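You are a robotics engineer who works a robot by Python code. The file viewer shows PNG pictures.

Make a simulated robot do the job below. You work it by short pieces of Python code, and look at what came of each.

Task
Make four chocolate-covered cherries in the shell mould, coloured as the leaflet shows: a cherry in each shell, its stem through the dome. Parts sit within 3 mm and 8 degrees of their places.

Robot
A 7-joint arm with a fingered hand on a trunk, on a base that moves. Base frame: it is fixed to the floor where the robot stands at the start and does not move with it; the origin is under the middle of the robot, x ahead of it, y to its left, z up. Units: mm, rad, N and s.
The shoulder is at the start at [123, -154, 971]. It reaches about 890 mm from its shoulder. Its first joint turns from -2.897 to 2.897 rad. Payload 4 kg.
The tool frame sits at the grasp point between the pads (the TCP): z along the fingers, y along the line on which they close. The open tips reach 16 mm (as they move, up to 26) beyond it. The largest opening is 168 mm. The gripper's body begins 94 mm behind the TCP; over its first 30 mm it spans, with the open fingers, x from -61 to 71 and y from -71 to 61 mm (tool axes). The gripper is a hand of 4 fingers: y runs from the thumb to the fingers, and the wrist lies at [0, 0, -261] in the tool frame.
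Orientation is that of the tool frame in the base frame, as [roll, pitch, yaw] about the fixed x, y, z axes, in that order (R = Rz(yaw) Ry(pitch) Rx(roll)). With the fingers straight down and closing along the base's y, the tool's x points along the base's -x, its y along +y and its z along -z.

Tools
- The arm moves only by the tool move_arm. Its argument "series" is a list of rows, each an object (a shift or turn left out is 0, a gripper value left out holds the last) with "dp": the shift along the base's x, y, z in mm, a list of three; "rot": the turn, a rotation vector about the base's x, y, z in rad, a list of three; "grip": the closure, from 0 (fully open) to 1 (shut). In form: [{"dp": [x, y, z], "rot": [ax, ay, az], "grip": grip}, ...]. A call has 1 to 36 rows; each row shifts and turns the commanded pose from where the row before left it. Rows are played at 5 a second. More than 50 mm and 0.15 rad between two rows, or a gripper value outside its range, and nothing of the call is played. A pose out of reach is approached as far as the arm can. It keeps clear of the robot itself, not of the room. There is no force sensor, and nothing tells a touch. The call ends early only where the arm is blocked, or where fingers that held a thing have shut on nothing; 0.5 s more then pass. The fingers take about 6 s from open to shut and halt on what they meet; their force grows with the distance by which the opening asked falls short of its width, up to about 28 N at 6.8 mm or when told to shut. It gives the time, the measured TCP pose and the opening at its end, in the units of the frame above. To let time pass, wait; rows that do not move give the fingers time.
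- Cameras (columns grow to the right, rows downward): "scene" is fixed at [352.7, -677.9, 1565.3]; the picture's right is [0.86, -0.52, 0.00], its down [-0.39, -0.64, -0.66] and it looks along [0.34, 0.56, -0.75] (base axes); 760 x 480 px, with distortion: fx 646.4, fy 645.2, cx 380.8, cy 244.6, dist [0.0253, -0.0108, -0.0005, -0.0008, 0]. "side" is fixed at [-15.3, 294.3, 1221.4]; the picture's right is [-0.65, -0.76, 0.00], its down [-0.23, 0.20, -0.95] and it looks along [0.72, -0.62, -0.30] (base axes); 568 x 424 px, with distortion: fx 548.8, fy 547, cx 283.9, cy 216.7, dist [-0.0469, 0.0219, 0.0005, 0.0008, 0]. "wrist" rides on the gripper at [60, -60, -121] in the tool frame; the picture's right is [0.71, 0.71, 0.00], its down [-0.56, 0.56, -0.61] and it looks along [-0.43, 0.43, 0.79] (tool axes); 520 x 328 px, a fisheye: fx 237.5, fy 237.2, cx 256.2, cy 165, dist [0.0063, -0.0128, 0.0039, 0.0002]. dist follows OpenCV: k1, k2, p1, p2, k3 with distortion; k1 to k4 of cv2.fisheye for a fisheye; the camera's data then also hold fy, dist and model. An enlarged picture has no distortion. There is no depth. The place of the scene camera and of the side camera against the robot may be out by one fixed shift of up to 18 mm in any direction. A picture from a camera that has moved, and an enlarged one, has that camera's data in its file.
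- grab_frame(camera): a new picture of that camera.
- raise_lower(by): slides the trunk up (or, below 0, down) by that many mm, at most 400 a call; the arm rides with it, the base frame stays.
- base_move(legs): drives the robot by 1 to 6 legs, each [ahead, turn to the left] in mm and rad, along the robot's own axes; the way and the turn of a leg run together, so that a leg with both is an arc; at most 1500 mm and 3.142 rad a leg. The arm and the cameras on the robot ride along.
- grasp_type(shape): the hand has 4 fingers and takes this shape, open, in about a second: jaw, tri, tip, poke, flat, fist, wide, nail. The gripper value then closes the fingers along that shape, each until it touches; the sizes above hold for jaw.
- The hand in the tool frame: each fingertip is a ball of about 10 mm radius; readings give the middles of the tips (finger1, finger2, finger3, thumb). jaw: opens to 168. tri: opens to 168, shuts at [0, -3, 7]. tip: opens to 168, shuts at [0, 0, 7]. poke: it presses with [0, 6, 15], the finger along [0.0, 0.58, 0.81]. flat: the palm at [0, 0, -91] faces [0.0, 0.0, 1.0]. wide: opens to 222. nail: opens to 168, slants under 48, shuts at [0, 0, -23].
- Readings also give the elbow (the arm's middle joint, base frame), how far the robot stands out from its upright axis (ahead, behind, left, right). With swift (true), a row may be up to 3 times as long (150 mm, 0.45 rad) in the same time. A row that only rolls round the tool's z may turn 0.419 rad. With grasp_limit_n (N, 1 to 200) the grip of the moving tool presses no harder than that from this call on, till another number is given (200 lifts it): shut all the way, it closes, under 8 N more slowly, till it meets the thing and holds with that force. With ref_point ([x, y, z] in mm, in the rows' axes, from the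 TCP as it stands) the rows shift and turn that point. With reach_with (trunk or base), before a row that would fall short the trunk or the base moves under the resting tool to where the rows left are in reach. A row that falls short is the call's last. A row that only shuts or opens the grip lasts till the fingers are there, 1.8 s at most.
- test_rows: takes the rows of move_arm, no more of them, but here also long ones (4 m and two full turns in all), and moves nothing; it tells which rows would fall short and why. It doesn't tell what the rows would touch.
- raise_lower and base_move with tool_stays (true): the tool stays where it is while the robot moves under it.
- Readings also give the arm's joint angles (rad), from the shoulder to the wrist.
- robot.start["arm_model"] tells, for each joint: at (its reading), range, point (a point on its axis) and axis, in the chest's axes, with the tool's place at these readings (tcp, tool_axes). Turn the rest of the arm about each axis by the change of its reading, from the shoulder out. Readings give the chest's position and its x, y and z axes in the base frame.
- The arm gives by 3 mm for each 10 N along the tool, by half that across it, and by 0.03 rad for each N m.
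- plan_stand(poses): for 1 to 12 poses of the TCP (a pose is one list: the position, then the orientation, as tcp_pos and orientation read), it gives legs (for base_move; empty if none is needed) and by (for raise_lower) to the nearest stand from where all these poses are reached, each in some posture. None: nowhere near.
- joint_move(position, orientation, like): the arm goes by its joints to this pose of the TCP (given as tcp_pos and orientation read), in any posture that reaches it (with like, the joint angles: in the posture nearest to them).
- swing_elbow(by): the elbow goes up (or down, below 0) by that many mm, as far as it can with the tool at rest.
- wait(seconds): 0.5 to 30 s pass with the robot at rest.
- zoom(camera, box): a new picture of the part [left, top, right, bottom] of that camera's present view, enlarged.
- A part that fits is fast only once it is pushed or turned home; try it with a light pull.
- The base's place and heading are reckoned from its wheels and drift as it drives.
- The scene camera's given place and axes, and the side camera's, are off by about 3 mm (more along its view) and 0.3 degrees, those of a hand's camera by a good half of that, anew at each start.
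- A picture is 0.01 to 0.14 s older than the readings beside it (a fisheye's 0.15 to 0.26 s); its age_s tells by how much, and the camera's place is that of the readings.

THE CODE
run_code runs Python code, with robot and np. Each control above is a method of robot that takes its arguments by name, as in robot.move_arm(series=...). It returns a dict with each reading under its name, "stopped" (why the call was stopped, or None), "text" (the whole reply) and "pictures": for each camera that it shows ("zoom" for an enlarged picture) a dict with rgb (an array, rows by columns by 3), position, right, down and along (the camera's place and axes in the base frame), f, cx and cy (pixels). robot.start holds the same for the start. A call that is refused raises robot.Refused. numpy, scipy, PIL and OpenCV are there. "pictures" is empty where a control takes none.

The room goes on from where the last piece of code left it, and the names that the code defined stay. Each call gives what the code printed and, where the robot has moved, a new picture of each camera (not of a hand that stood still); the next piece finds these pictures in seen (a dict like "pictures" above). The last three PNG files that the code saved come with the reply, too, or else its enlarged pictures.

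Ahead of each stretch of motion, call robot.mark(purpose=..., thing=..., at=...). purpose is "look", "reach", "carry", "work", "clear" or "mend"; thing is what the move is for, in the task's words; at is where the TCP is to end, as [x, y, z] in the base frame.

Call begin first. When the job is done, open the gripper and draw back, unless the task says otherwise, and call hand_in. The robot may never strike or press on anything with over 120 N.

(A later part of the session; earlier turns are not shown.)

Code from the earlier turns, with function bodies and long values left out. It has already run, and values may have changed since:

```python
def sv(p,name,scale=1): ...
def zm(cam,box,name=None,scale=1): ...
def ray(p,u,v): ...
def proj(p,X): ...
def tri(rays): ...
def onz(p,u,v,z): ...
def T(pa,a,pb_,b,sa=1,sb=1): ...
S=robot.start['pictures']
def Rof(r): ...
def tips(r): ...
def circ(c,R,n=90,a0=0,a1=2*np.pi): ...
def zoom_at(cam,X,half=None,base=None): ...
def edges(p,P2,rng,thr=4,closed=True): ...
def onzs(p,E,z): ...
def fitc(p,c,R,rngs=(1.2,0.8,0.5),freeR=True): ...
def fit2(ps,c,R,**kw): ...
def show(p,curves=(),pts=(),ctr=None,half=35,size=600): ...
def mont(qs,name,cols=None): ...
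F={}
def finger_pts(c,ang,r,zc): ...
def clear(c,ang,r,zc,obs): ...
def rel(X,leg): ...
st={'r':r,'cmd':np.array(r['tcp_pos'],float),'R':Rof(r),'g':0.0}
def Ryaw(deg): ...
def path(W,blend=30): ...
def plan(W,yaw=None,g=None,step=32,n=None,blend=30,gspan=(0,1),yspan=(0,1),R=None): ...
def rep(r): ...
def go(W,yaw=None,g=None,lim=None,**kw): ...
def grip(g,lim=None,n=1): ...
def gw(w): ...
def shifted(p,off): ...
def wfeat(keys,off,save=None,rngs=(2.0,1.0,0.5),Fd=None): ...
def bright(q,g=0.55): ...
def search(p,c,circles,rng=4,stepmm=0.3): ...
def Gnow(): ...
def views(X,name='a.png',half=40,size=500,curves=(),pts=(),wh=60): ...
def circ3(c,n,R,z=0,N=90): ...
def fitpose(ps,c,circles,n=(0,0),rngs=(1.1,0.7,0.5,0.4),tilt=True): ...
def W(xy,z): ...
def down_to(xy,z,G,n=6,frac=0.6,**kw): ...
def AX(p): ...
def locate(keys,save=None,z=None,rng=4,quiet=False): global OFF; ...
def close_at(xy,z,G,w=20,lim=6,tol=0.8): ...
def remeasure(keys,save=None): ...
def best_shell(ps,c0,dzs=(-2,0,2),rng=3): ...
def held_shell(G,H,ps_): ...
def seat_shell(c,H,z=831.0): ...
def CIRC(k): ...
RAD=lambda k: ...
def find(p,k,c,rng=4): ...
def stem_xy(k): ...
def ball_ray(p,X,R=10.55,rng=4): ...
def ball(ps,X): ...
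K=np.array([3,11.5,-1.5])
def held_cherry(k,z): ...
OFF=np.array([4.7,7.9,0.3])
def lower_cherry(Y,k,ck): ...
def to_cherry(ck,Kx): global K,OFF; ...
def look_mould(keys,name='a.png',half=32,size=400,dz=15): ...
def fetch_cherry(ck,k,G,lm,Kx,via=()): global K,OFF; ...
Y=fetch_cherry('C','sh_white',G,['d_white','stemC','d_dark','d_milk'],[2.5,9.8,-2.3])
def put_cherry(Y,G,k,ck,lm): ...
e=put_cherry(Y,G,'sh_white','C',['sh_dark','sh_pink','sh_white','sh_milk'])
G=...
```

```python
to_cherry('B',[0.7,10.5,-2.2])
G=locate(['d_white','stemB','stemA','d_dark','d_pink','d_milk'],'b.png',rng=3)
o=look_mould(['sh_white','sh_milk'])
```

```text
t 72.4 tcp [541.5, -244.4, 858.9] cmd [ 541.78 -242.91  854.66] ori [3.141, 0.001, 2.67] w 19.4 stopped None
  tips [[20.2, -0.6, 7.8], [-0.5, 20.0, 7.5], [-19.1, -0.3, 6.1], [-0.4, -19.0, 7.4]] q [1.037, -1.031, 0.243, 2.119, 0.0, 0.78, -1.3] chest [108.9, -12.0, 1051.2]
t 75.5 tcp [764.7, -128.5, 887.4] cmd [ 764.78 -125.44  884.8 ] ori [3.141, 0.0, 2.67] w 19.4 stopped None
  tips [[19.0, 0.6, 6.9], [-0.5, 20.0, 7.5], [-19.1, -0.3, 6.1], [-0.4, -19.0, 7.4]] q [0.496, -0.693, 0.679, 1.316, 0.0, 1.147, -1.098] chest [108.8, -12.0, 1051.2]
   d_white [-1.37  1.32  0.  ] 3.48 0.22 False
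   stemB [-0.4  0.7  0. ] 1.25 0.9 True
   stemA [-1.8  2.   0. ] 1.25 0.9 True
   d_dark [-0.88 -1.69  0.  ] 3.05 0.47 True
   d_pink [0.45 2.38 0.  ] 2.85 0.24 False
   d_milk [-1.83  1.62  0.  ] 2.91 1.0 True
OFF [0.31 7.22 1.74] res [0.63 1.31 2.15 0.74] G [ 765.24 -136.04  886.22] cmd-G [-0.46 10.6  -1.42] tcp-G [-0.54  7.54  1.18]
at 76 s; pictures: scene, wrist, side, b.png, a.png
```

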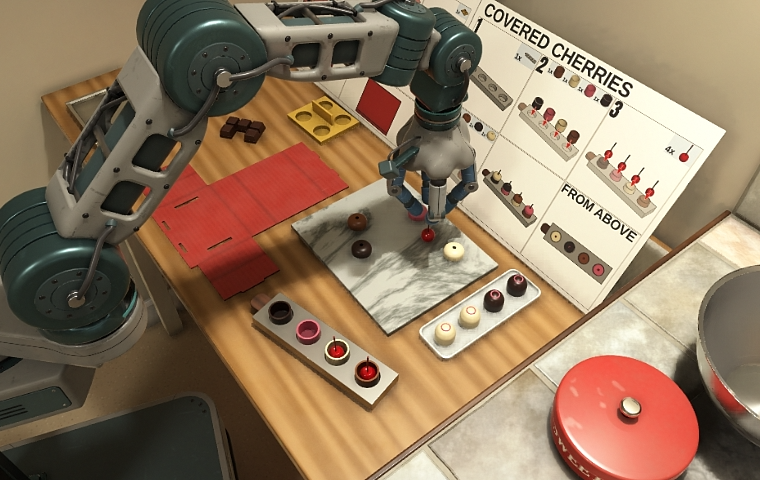

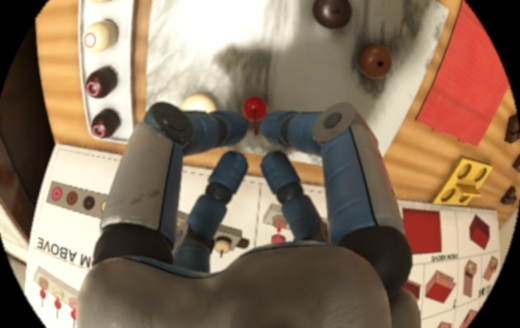

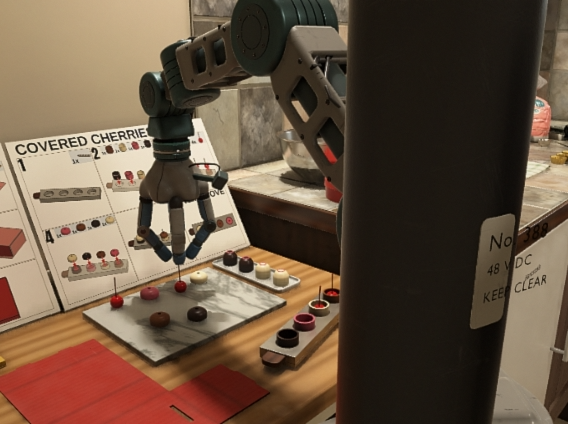

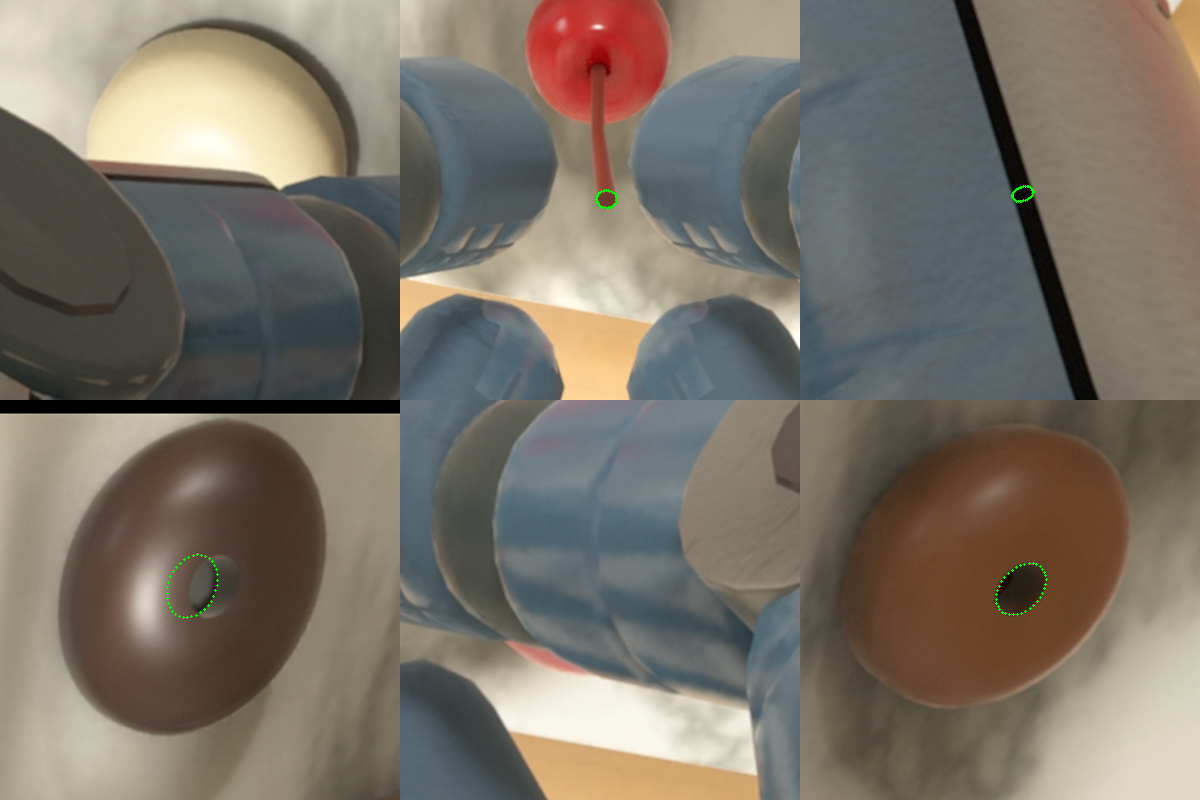

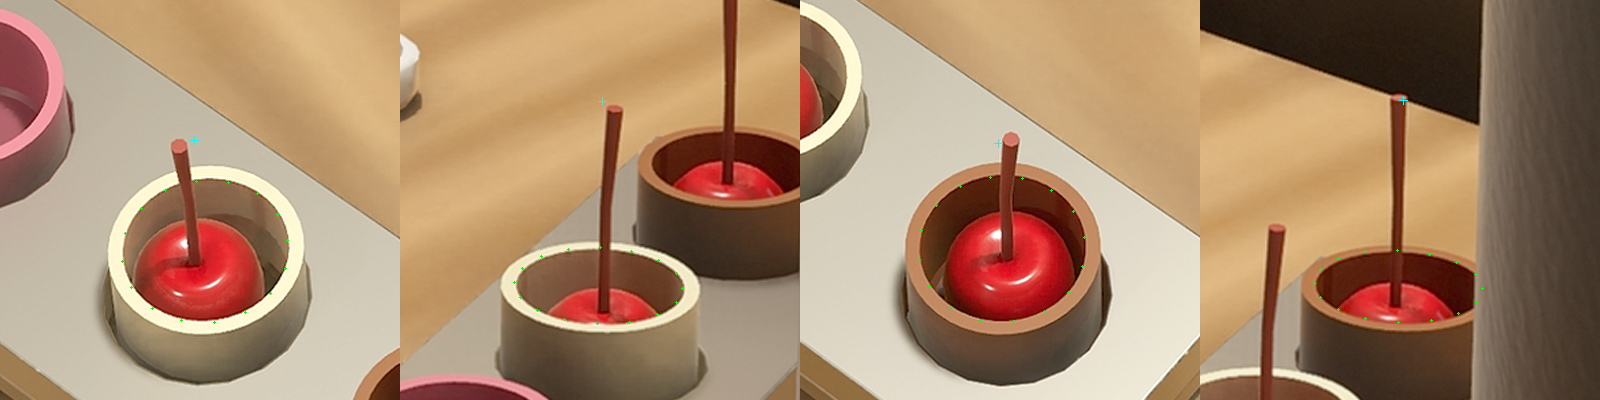

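```python
OFF=np.array([1,8,0.3])
G=locate(['stemB','d_dark','d_milk'],rng=1.8)
Y=fetch_cherry('B','sh_pink',G,['stemB','d_dark','d_milk'],[1.8,10.3,-3])
G=locate(['sh_dark','sh_pink','sh_white','sh_milk']); print('cherry-G',Y-G)
```

```text
stemB [ 0.55 -0.05  0.  ] 1.25 0.9 True
   d_dark [-0.71  0.19  0.  ] 3.04 0.81 True
   d_milk [-0.82  0.95  0.  ] 2.9 1.0 True
OFF [0.34 7.58 2.46] res [0.02 0.19 0.2 ] G [ 765.21 -136.4   885.51] cmd-G [-0.43 10.96 -0.71] tcp-G [-0.51  7.9   1.89]
t 76.8 tcp [764.2, -126.9, 859.5] cmd [ 763.66 -124.98  856.29] ori [3.139, 0.0, 2.67] w 19.4 stopped None
  tips [[19.0, 0.6, 6.9], [-0.5, 20.0, 7.5], [-19.1, -0.3, 6.1], [-0.4, -19.0, 7.4]] q [0.532, -0.744, 0.731, 1.325, 0.0, 1.084, -1.086] chest [108.9, -12.0, 1050.8]
   stemB [-1.3  0.3  0. ] 1.25 0.9 True
   d_dark [1.13 0.18 0.  ] 2.94 0.78 True
   d_milk [ 0.42 -0.76  0.  ] 2.84 1.0 True
OFF [ 0.97  8.62 -0.26] res [0.16 0.19 0.16] G [ 764.33 -135.42  859.34] cmd-G [-0.67 10.44 -3.05] tcp-G [-0.13  8.52  0.16]
t 78.2 tcp [764.1, -127.0, 859.6] cmd [ 763.66 -124.98  856.29] ori [3.141, -0.001, 2.669] w 0.0 stopped None
  tips [[10.8, 0.1, 8.7], [-0.2, 10.9, 8.4], [-11.6, -0.3, 7.2], [-0.1, -10.5, 8.4]] q [0.532, -0.744, 0.731, 1.325, 0.0, 1.084, -1.086] chest [108.9, -12.0, 1050.8]
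t 81.4 tcp [523.0, -197.9, 883.8] cmd [ 523.29 -195.4   882.  ] ori [3.14, 0.001, 2.671] w 0.0 stopped None
  tips [[8.7, 0.6, 7.9], [0.4, 8.1, 7.6], [-9.0, -0.1, 6.9], [0.1, -8.1, 6.8]] q [0.972, -1.096, 0.07, 2.234, 0.0, 0.836, -1.173] chest [108.9, -12.0, 1050.8]
cherry [ 522.69 -210.31  843.48] [7, 4] [1.26 1.26] to shell [ 1.2  -4.61 13.14]
   sh_dark [-0.59 -0.2   0.  ] 13.33 0.74 True
   sh_pink [-0.56  0.18  0.  ] 13.35 0.6 True
   sh_white [-0.62  0.39  0.  ] 13.33 0.51 True
   sh_milk [-0.96  0.76  0.  ] 13.17 0.99 True
OFF [ 3.18  7.59 -1.09] res [0.08 0.07 0.11 0.09] G [ 522.3  -205.74  884.95] cmd-G [ 1.   10.34 -2.95] tcp-G [ 0.7   7.84 -1.15]
cherry-G [  0.39  -4.57 -41.47]
at 81 s; pictures: scene, wrist, side, c.png, a.png
```

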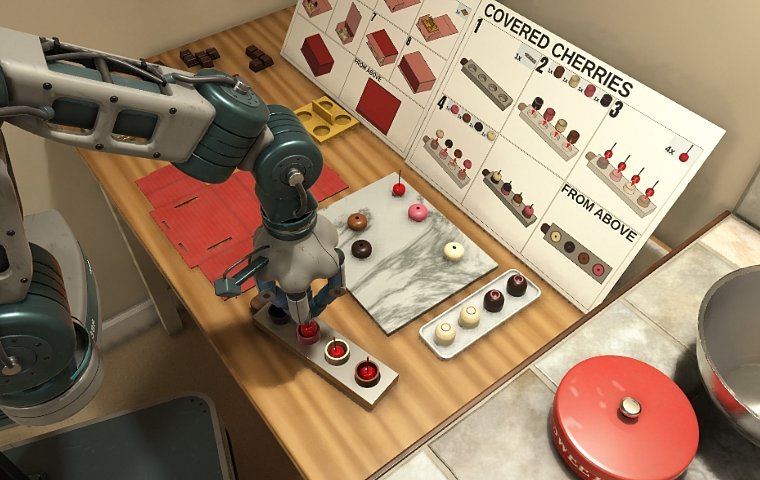

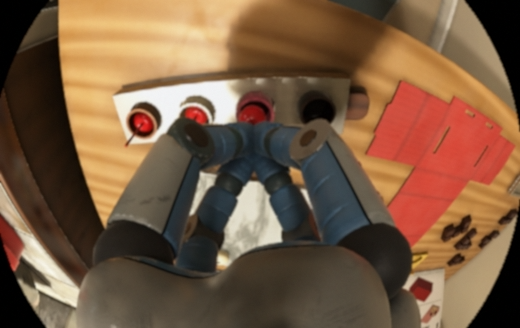

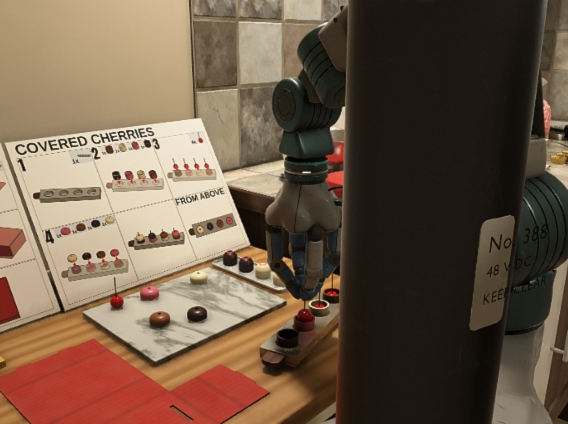

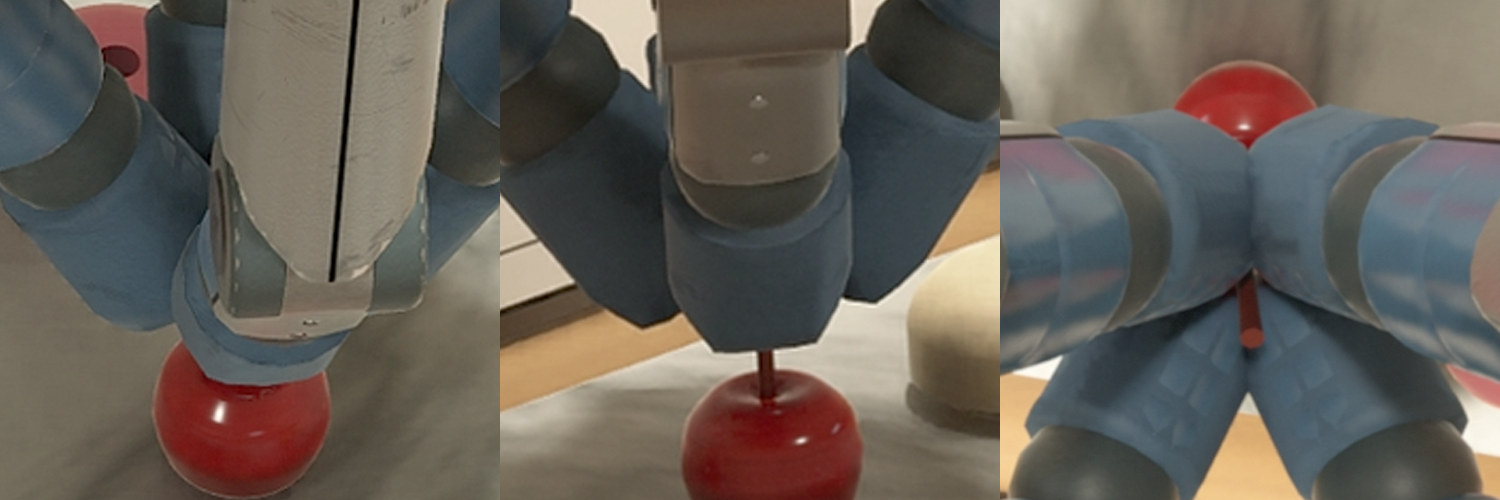

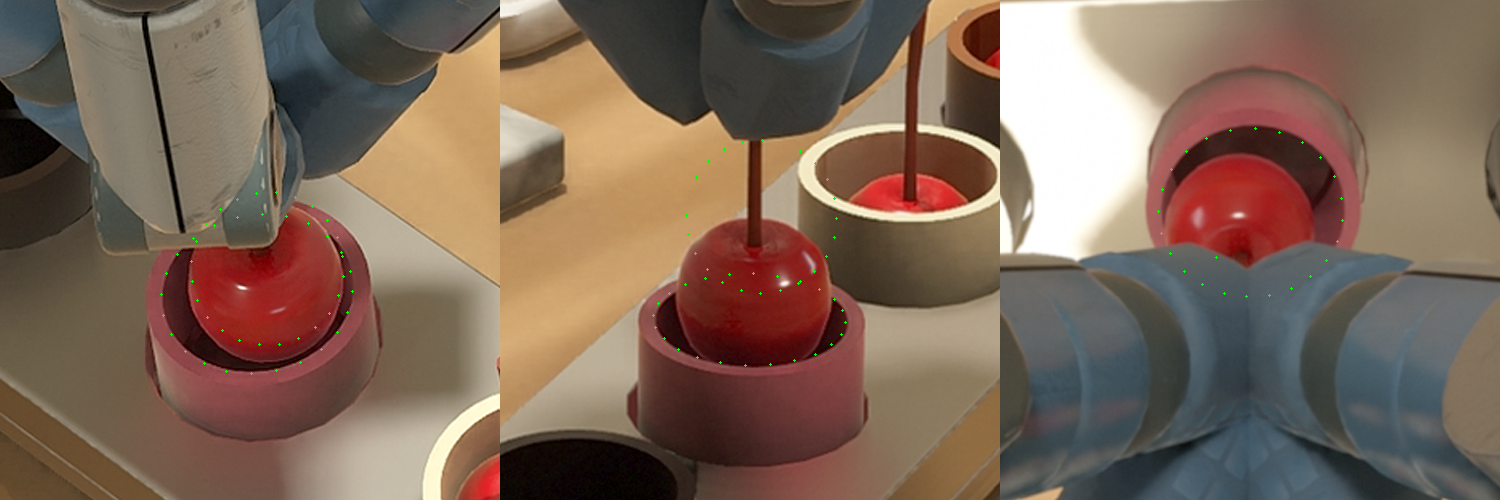

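```python
Y=held_cherry('sh_pink',833.5); print(Y-G)
```

```text
cherry [ 522.15 -207.08  833.56] [29, 36] [0.02 0.02] to shell [ 0.66 -1.38  3.22]
[ -0.14  -1.34 -51.39]
at 81 s; pictures: a.png
```

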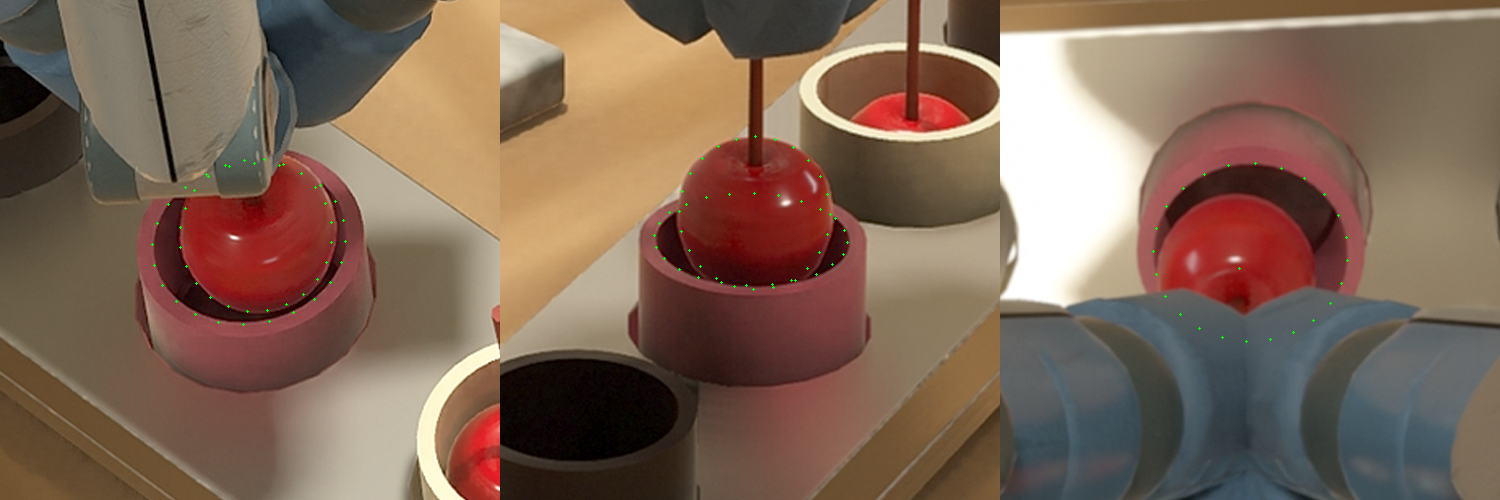

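```python
d=np.array([-0.5,1.0,F['sh_pink'][2]-10.6-Y[2]]); t1=st['cmd']+d
r=go([t1+[0,0,10],t1],n=5,blend=2)
G=locate(['sh_dark','sh_pink','sh_white','sh_milk'])
ps_,qs=views(F['sh_pink']+[0,0,8],half=30,pts=[np.r_[F['sh_pink'][:2],828.6]])
```

```text
t 82.7 tcp [522.0, -196.1, 871.6] cmd [ 522.79 -194.4   868.18] ori [-3.141, 0.0, 2.671] w 0.0 stopped None
  tips [[8.7, 0.6, 7.9], [-0.2, 9.3, 7.6], [-9.0, -0.1, 6.9], [0.1, -8.1, 6.8]] q [0.97, -1.096, 0.099, 2.253, 0.0, 0.789, -1.169] chest [108.9, -12.0, 1050.8]
   sh_dark [0.11 0.6  0.  ] 13.55 0.62 True
   sh_pink [0.44 0.11 0.  ] 13.51 0.49 True
   sh_white [ 0.95 -0.31  0.  ] 13.62 0.46 True
   sh_milk [ 0.92 -0.83  0.  ] 13.42 0.99 True
OFF [2.8  7.49 0.63] res [0.18 0.07 0.21 0.04] G [ 520.87 -204.26  871.62] cmd-G [ 1.92  9.86 -3.44] tcp-G [ 1.13  8.16 -0.02]
at 83 s; pictures: scene, wrist, side, a.png
```

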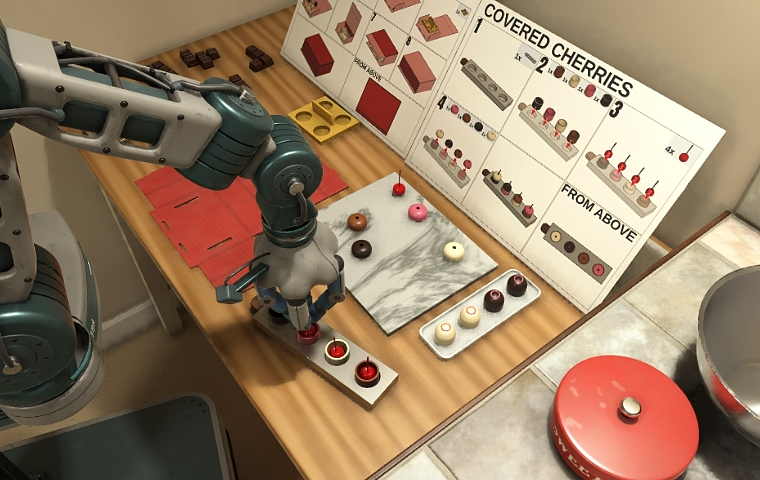

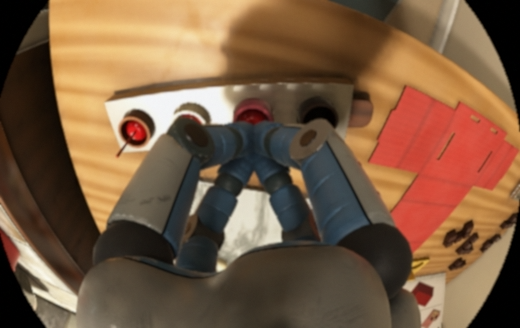

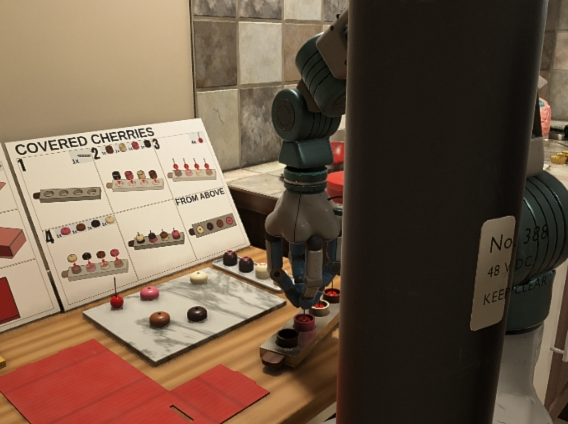

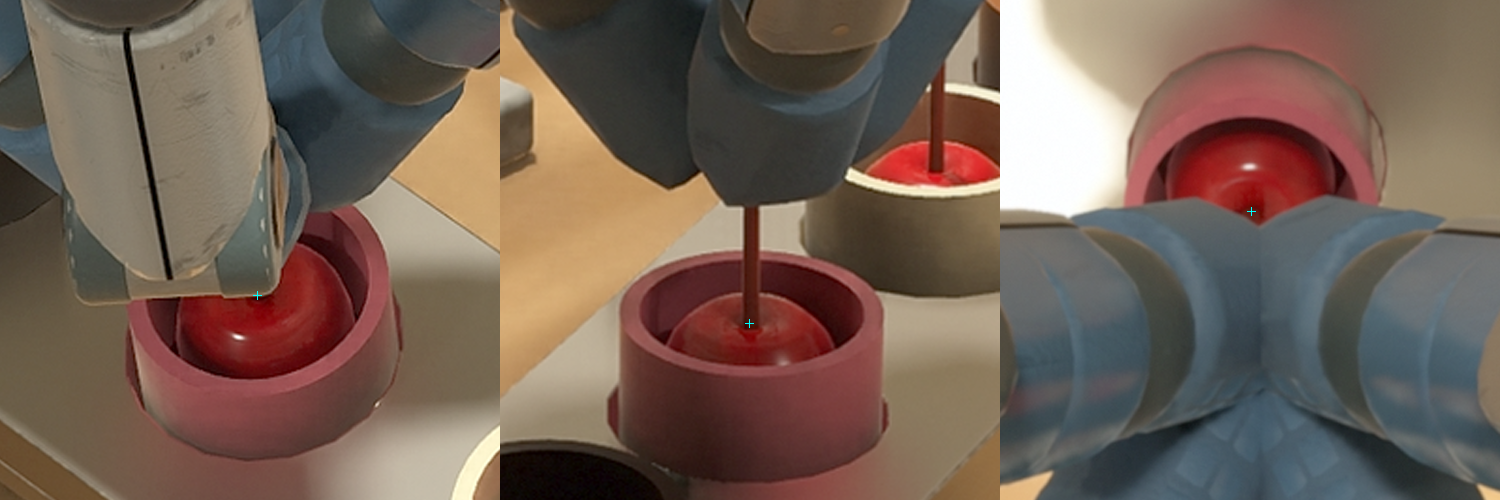

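```python
robot.mark(purpose='clear',thing='cherry',at=list(map(float,st['cmd']+[0,0,32])))
grip(gw(20))
K=np.array([-0.5,10,-2]); OFF=np.array([1,7,0.])
robot.mark(purpose='reach',thing='cherry',at=list(map(float,W(stem_xy('A'),854))))
go([st['cmd']+[0,0,33],W(stem_xy('A'),903),W(stem_xy('A'),887)],blend=[16,15])
G=locate(['d_white','stemA','d_pink','d_milk'],'b.png',rng=3)
o=look_mould(['sh_pink','sh_white'])
```

```text
t 84.0 tcp [522.2, -196.3, 871.9] cmd [ 522.79 -194.4   868.18] ori [-3.141, 0.0, 2.669] w 19.6 stopped None
  tips [[20.0, -0.6, 7.0], [-0.3, 20.1, 7.3], [-18.8, -0.2, 6.3], [-0.1, -19.8, 7.4]] q [0.97, -1.096, 0.099, 2.251, 0.0, 0.791, -1.171] chest [108.9, -12.0, 1050.8]
t 87.3 tcp [781.6, -18.6, 889.1] cmd [780.31 -16.4  885.  ] ori [-3.141, 0.0, 2.669] w 19.1 stopped None
  tips [[18.4, 0.1, 7.3], [-0.3, 20.1, 7.3], [-18.8, -0.2, 6.3], [-0.1, -19.8, 7.4]] q [0.34, -0.726, 0.721, 1.237, 0.0, 1.183, -0.911] chest [108.9, -11.9, 1051.0]
   d_white [-0.38 -0.3   0.  ] 2.74 1.0 True
   stemA [-0.15  0.15  0.  ] 1.25 0.9 True
   d_pink [-0.35 -0.15  0.  ] 2.84 1.0 True
   d_milk failed
OFF [0.44 7.02 0.55] res [0.08 0.1  0.08] G [782.04 -25.79 888.23] cmd-G [-1.72  9.39 -3.23] tcp-G [-0.44  7.19  0.87]
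at 87 s; pictures: scene, wrist, side, b.png, a.png
```

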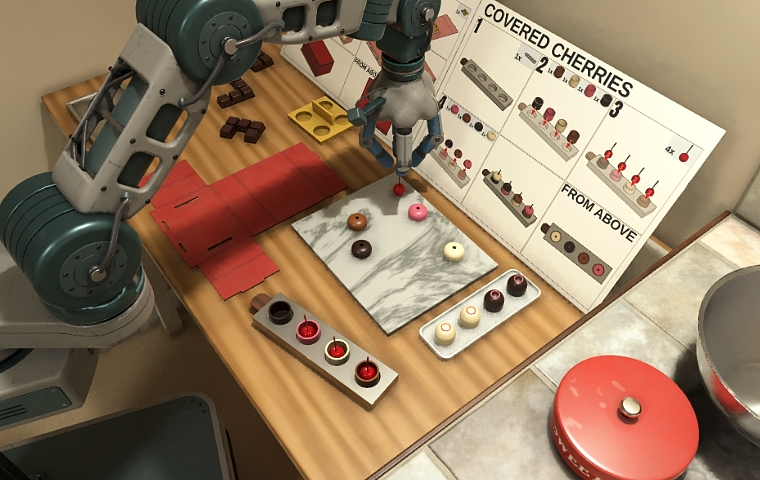

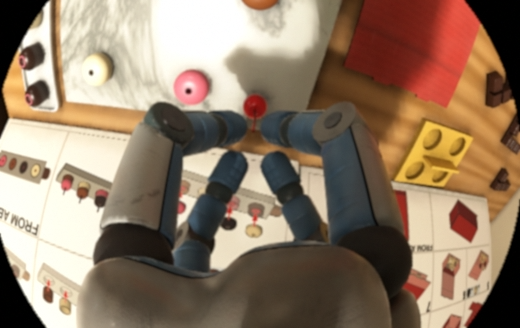

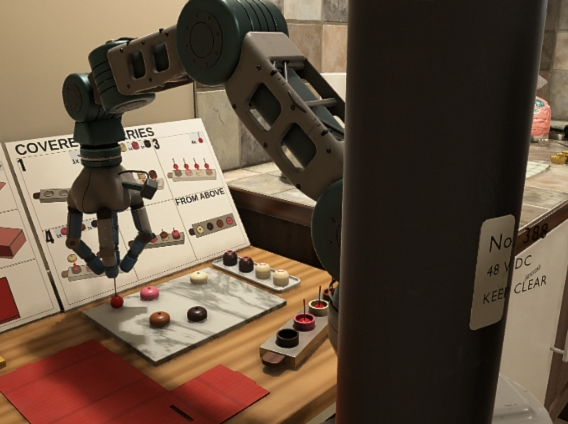

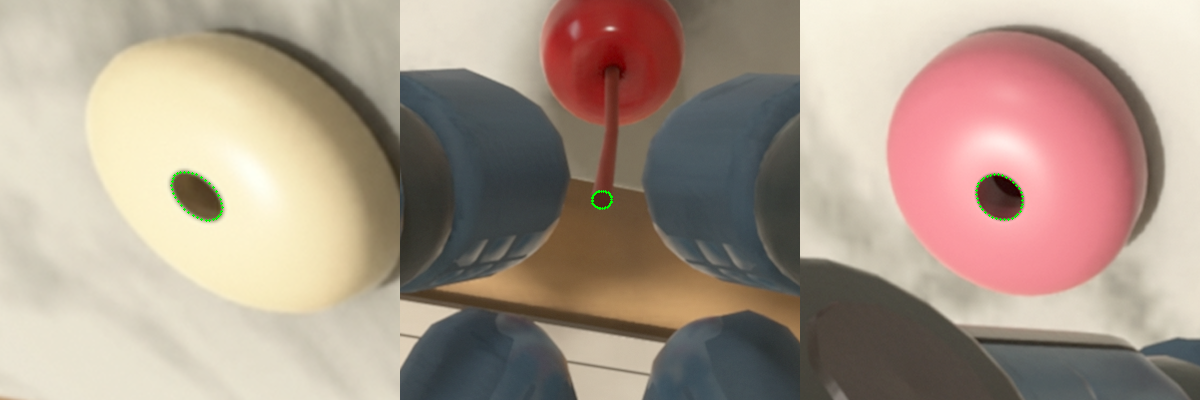

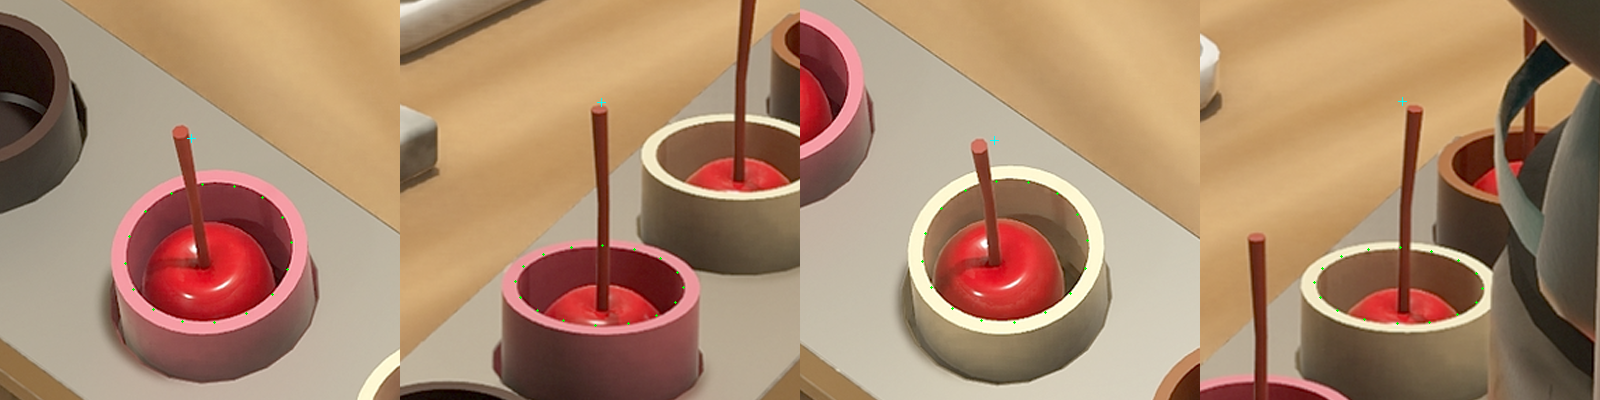

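```python
xy=0.8*F['chA'][:2]+0.2*F['stemA'][:2]
down_to(xy,853.5,G,n=5)
G=locate(['d_white','stemA','d_pink'],rng=2.5)
assert np.linalg.norm(G[:2]-xy)<4 and abs(G[2]-853.5)<4
G=close_at(xy,853.5,G,w=0,lim=4,tol=1.5)
views(G-[0,0,15],name='c.png',half=30)
k='sh_dark'
robot.mark(purpose='carry',thing='cherry',at=list(map(float,W(F[k],856))))
up=st['cmd']+[0,0,46]; K=np.array([1.2,10.2,-3])
go([up,W(F[k],899),W(F[k],884)],blend=[18,12],step=28)
OFF=np.array([3,7.5,0.])
G=locate(['sh_dark','sh_pink','sh_white','sh_milk'])
Y=held_cherry(k,G[2]-36.6); print('cherry-G',Y-G)
```

```text
t 88.7 tcp [779.0, -18.9, 853.9] cmd [779.01 -16.81 850.27] ori [-3.141, 0.0, 2.669] w 19.1 stopped None
  tips [[18.4, 0.1, 7.3], [-0.3, 20.1, 7.3], [-18.8, -0.2, 6.3], [-0.1, -19.8, 7.4]] q [0.353, -0.744, 0.766, 1.285, 0.0, 1.091, -0.906] chest [108.9, -11.9, 1051.0]
   d_white [ 0.7  -0.48  0.  ] 2.73 1.0 True
   stemA [ 0.7  -0.55  0.  ] 1.25 0.9 True
   d_pink [ 9.77 -4.73  0.  ] 13.32 0.23 False
OFF [1.19 6.48 0.49] res [0. 0.] G [780.02 -25.43 853.2 ] cmd-G [-1.02  8.63 -2.93] tcp-G [-1.02  6.53  0.7 ]
t 90.1 tcp [778.9, -18.9, 854.0] cmd [779.01 -16.81 850.27] ori [-3.141, 0.0, 2.669] w 0.0 stopped None
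  tips [[9.5, 0.0, 7.5], [0.3, 10.0, 7.9], [-6.9, -0.3, 6.0], [-0.3, -6.9, 6.7]] q [0.354, -0.744, 0.766, 1.285, 0.0, 1.091, -0.906] chest [108.9, -11.9, 1051.0]
t 93.8 tcp [503.0, -147.5, 884.6] cmd [ 503.74 -146.27  881.  ] ori [-3.141, 0.0, 2.669] w 0.0 stopped None
  tips [[9.5, 0.0, 7.5], [-0.3, 8.8, 6.5], [-7.6, -0.5, 7.7], [-0.3, -6.9, 6.7]] q [0.953, -1.25, -0.003, 2.325, 0.0, 0.82, -1.0] chest [108.8, -12.0, 1050.8]
   sh_dark [ 1.9  -0.11  0.  ] 13.46 0.57 True
   sh_pink [ 2.17 -0.21  0.  ] 13.47 0.52 True
   sh_white [ 2.12 -0.41  0.  ] 13.38 0.99 True
   sh_milk [ 1.99 -0.52  0.  ] 13.3 0.98 True
OFF [4.71 7.33 0.53] res [0.06 0.14 0.04 0.11] G [ 501.68 -155.7   883.27] cmd-G [ 2.06  9.44 -2.27] tcp-G [1.32 8.2  1.33]
cherry [ 501.53 -155.24  848.05] [35, 43] [0.13 0.13] to shell [-1.01  1.23 17.9 ]
cherry-G [ -0.16   0.46 -35.22]
at 94 s; pictures: scene, wrist, side, c.png, a.png
```

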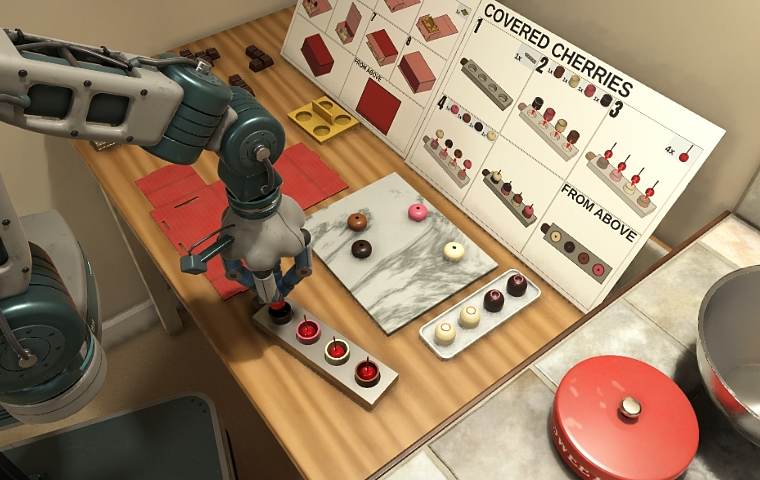

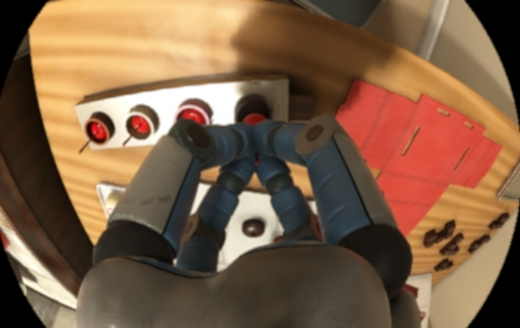

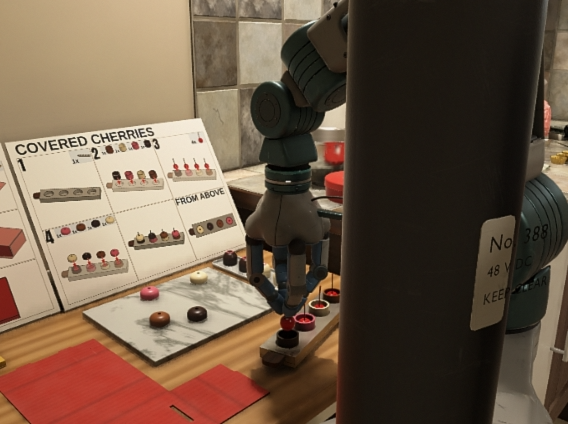

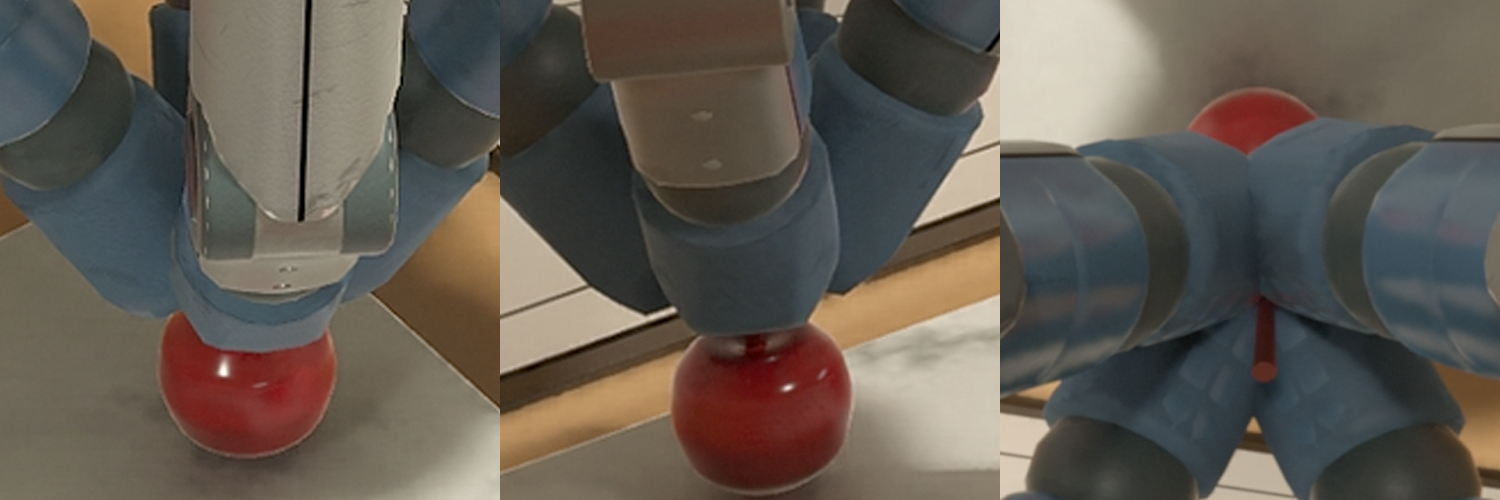

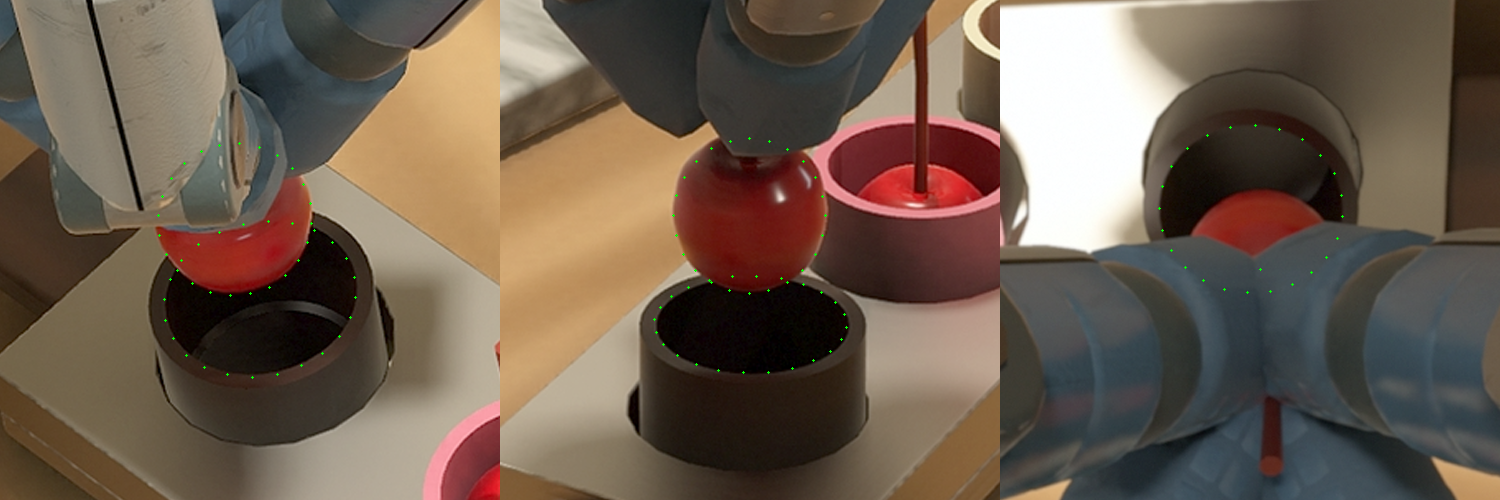

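```python
rel=Y-G
Y2=lower_cherry(Y+[0,0,-0.2],'sh_dark','A')
G=locate(['sh_dark','sh_pink','sh_white','sh_milk','d_dark']); print('cherry now',G+rel-F['sh_dark'],'aim',Y2-F['sh_dark'])
ps_,qs=views(F['sh_dark'],half=30,pts=[Y2+[0,0,9]])
```

```text
t 95.8 tcp [504.1, -147.7, 856.2] cmd [ 504.6  -147.13  852.6 ] ori [-3.141, 0.002, 2.669] w 0.0 stopped None
  tips [[9.5, 0.0, 7.5], [-0.3, 8.8, 6.5], [-7.6, -0.5, 7.7], [-0.3, -6.9, 6.7]] q [0.946, -1.237, 0.072, 2.356, 0.0, 0.712, -1.005] chest [108.8, -12.0, 1050.8]
   sh_dark [0.34 0.81 0.  ] 13.98 0.29 False
   sh_pink [-4.35  2.7   0.  ] 13.54 0.26 False
   sh_white [ 0.33 -0.44  0.  ] 13.49 0.99 True
   sh_milk [ 0.39 -0.94  0.  ] 13.4 0.97 True
   d_dark [-4.62 -0.32  0.  ] 2.59 0.47 True
OFF [4.11 7.25 0.19] res [0.96 1.08 2.01] G [ 502.6  -156.    857.17] cmd-G [ 2.    8.87 -4.57] tcp-G [ 1.5   8.3  -0.97]
cherry now [-0.1   0.93 -8.21] aim [ -0.15   0.36 -10.7 ]
at 96 s; pictures: scene, wrist, side, a.png
```

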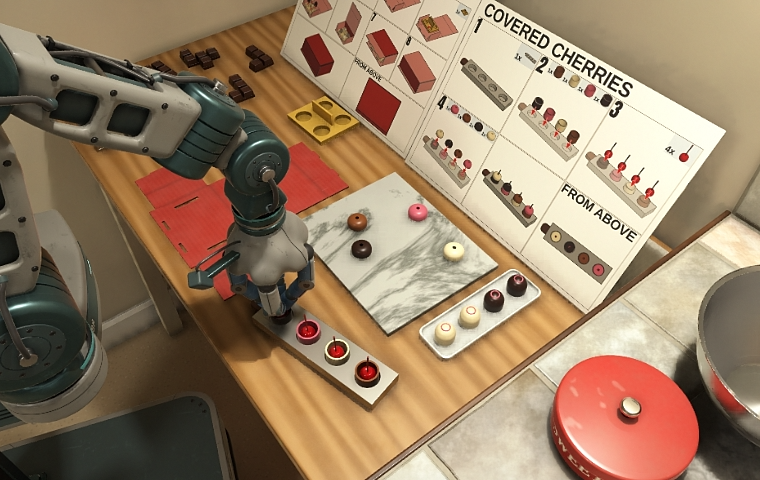

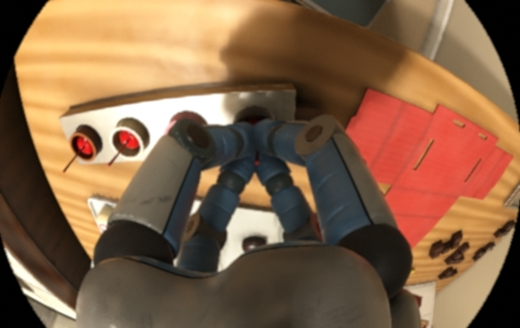

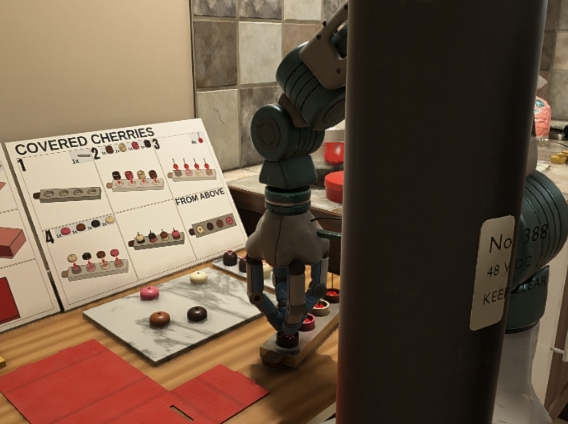

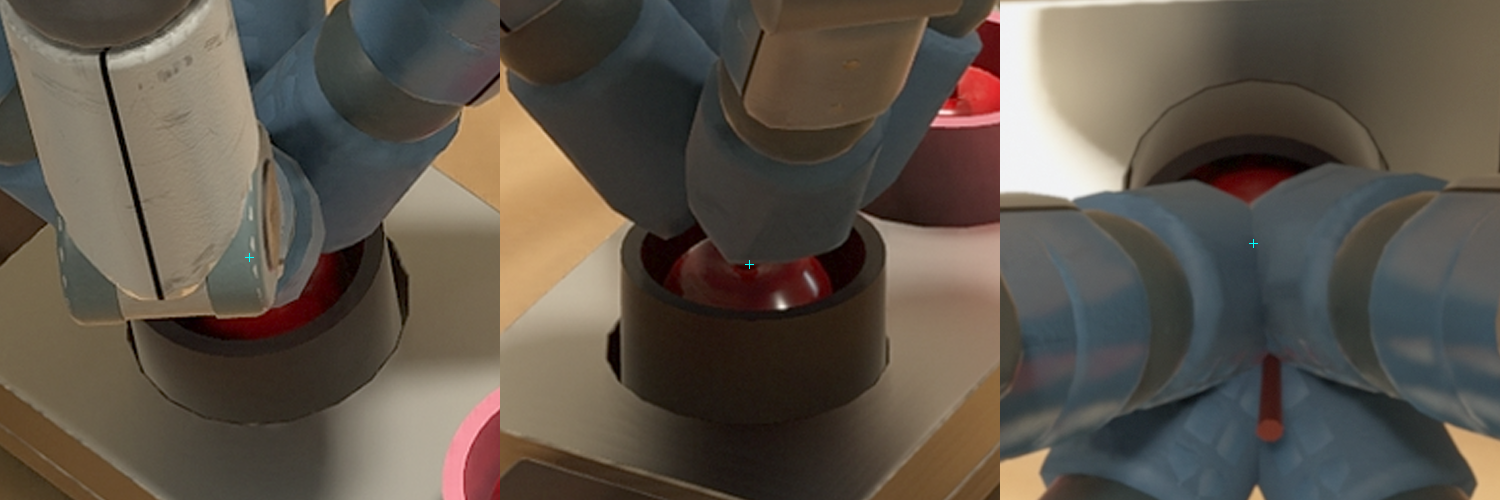

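```python
r=robot.move_arm(series=[{'dp':[0,0,-1.2]},{'dp':[0,0,-0.5]}]); st['cmd']=st['cmd']+[0,0,-1.7]
robot.mark(purpose='clear',thing='cherry',at=list(map(float,st['cmd']+[0,0,45])))
grip(gw(20))
K=np.array([0,10.5,-2.3]); OFF=np.array([1.5,7.8,0.3])
robot.mark(purpose='reach',thing='white dome',at=list(map(float,W(F['d_white'],827))))
go([st['cmd']+[0,0,48],W(F['d_white'],885),W(F['d_white'],852)],blend=[18,28],g=gw(44))
G=locate(['d_white','d_pink','d_milk','d_dark'],'b.png',rng=3)
remeasure(['sh_dark','sh_pink','sh_white','sh_milk'])
LM=look_mould(['sh_dark','sh_pink','sh_white','sh_milk'],half=24,dz=16)
```

```text
t 97.9 tcp [504.4, -148.1, 855.6] cmd [ 504.6  -147.13  850.9 ] ori [-3.141, 0.0, 2.669] w 20.7 stopped None
  tips [[20.1, -0.4, 7.0], [-0.1, 20.3, 6.6], [-19.5, -0.2, 6.2], [-0.4, -20.7, 6.7]] q [0.946, -1.237, 0.075, 2.358, 0.0, 0.709, -1.005] chest [108.9, -12.0, 1050.8]
t 101.2 tcp [780.1, -173.4, 853.7] cmd [ 780.5  -173.08  849.7 ] ori [-3.141, 0.0, 2.669] w 43.9 stopped None
  tips [[30.8, -0.1, 7.5], [-0.5, 33.0, 6.9], [-31.9, 0.1, 6.9], [0.2, -32.1, 7.2]] q [0.527, -0.639, 0.812, 1.204, -0.002, 1.124, -1.183] chest [108.9, -12.0, 1050.7]
   d_white [1.29 0.02 0.  ] 2.92 1.0 True
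   d_pink [ 0.87 -2.46  0.  ] 2.95 0.01 False
   d_milk [0.33 1.72 0.  ] 2.81 1.0 True
   d_dark [0.39 1.09 0.  ] 2.94 1.0 True
OFF [2.05 7.71 1.89] res [0.2  0.14 0.21] G [ 779.58 -183.    852.06] cmd-G [ 0.92  9.92 -2.36] tcp-G [0.52 9.6  1.64]
sh_dark [ 502.53 -156.47  830.12] moved [-0.   -0.01 -0.04] [0.98, 0.93] 0.41
sh_pink [ 521.5  -205.71  830.33] moved [ 0.01 -0.01 -0.01] [0.99, 0.96] 0.39
sh_white [ 540.29 -254.    830.38] moved [ 0.    0.   -0.03] [0.99, 0.96] 0.32
sh_milk [ 557.94 -301.95  830.43] moved [-0.01 -0.02 -0.11] [0.98, 0.89] 0.34
at 101 s; pictures: scene, wrist, side, b.png, a.png
```

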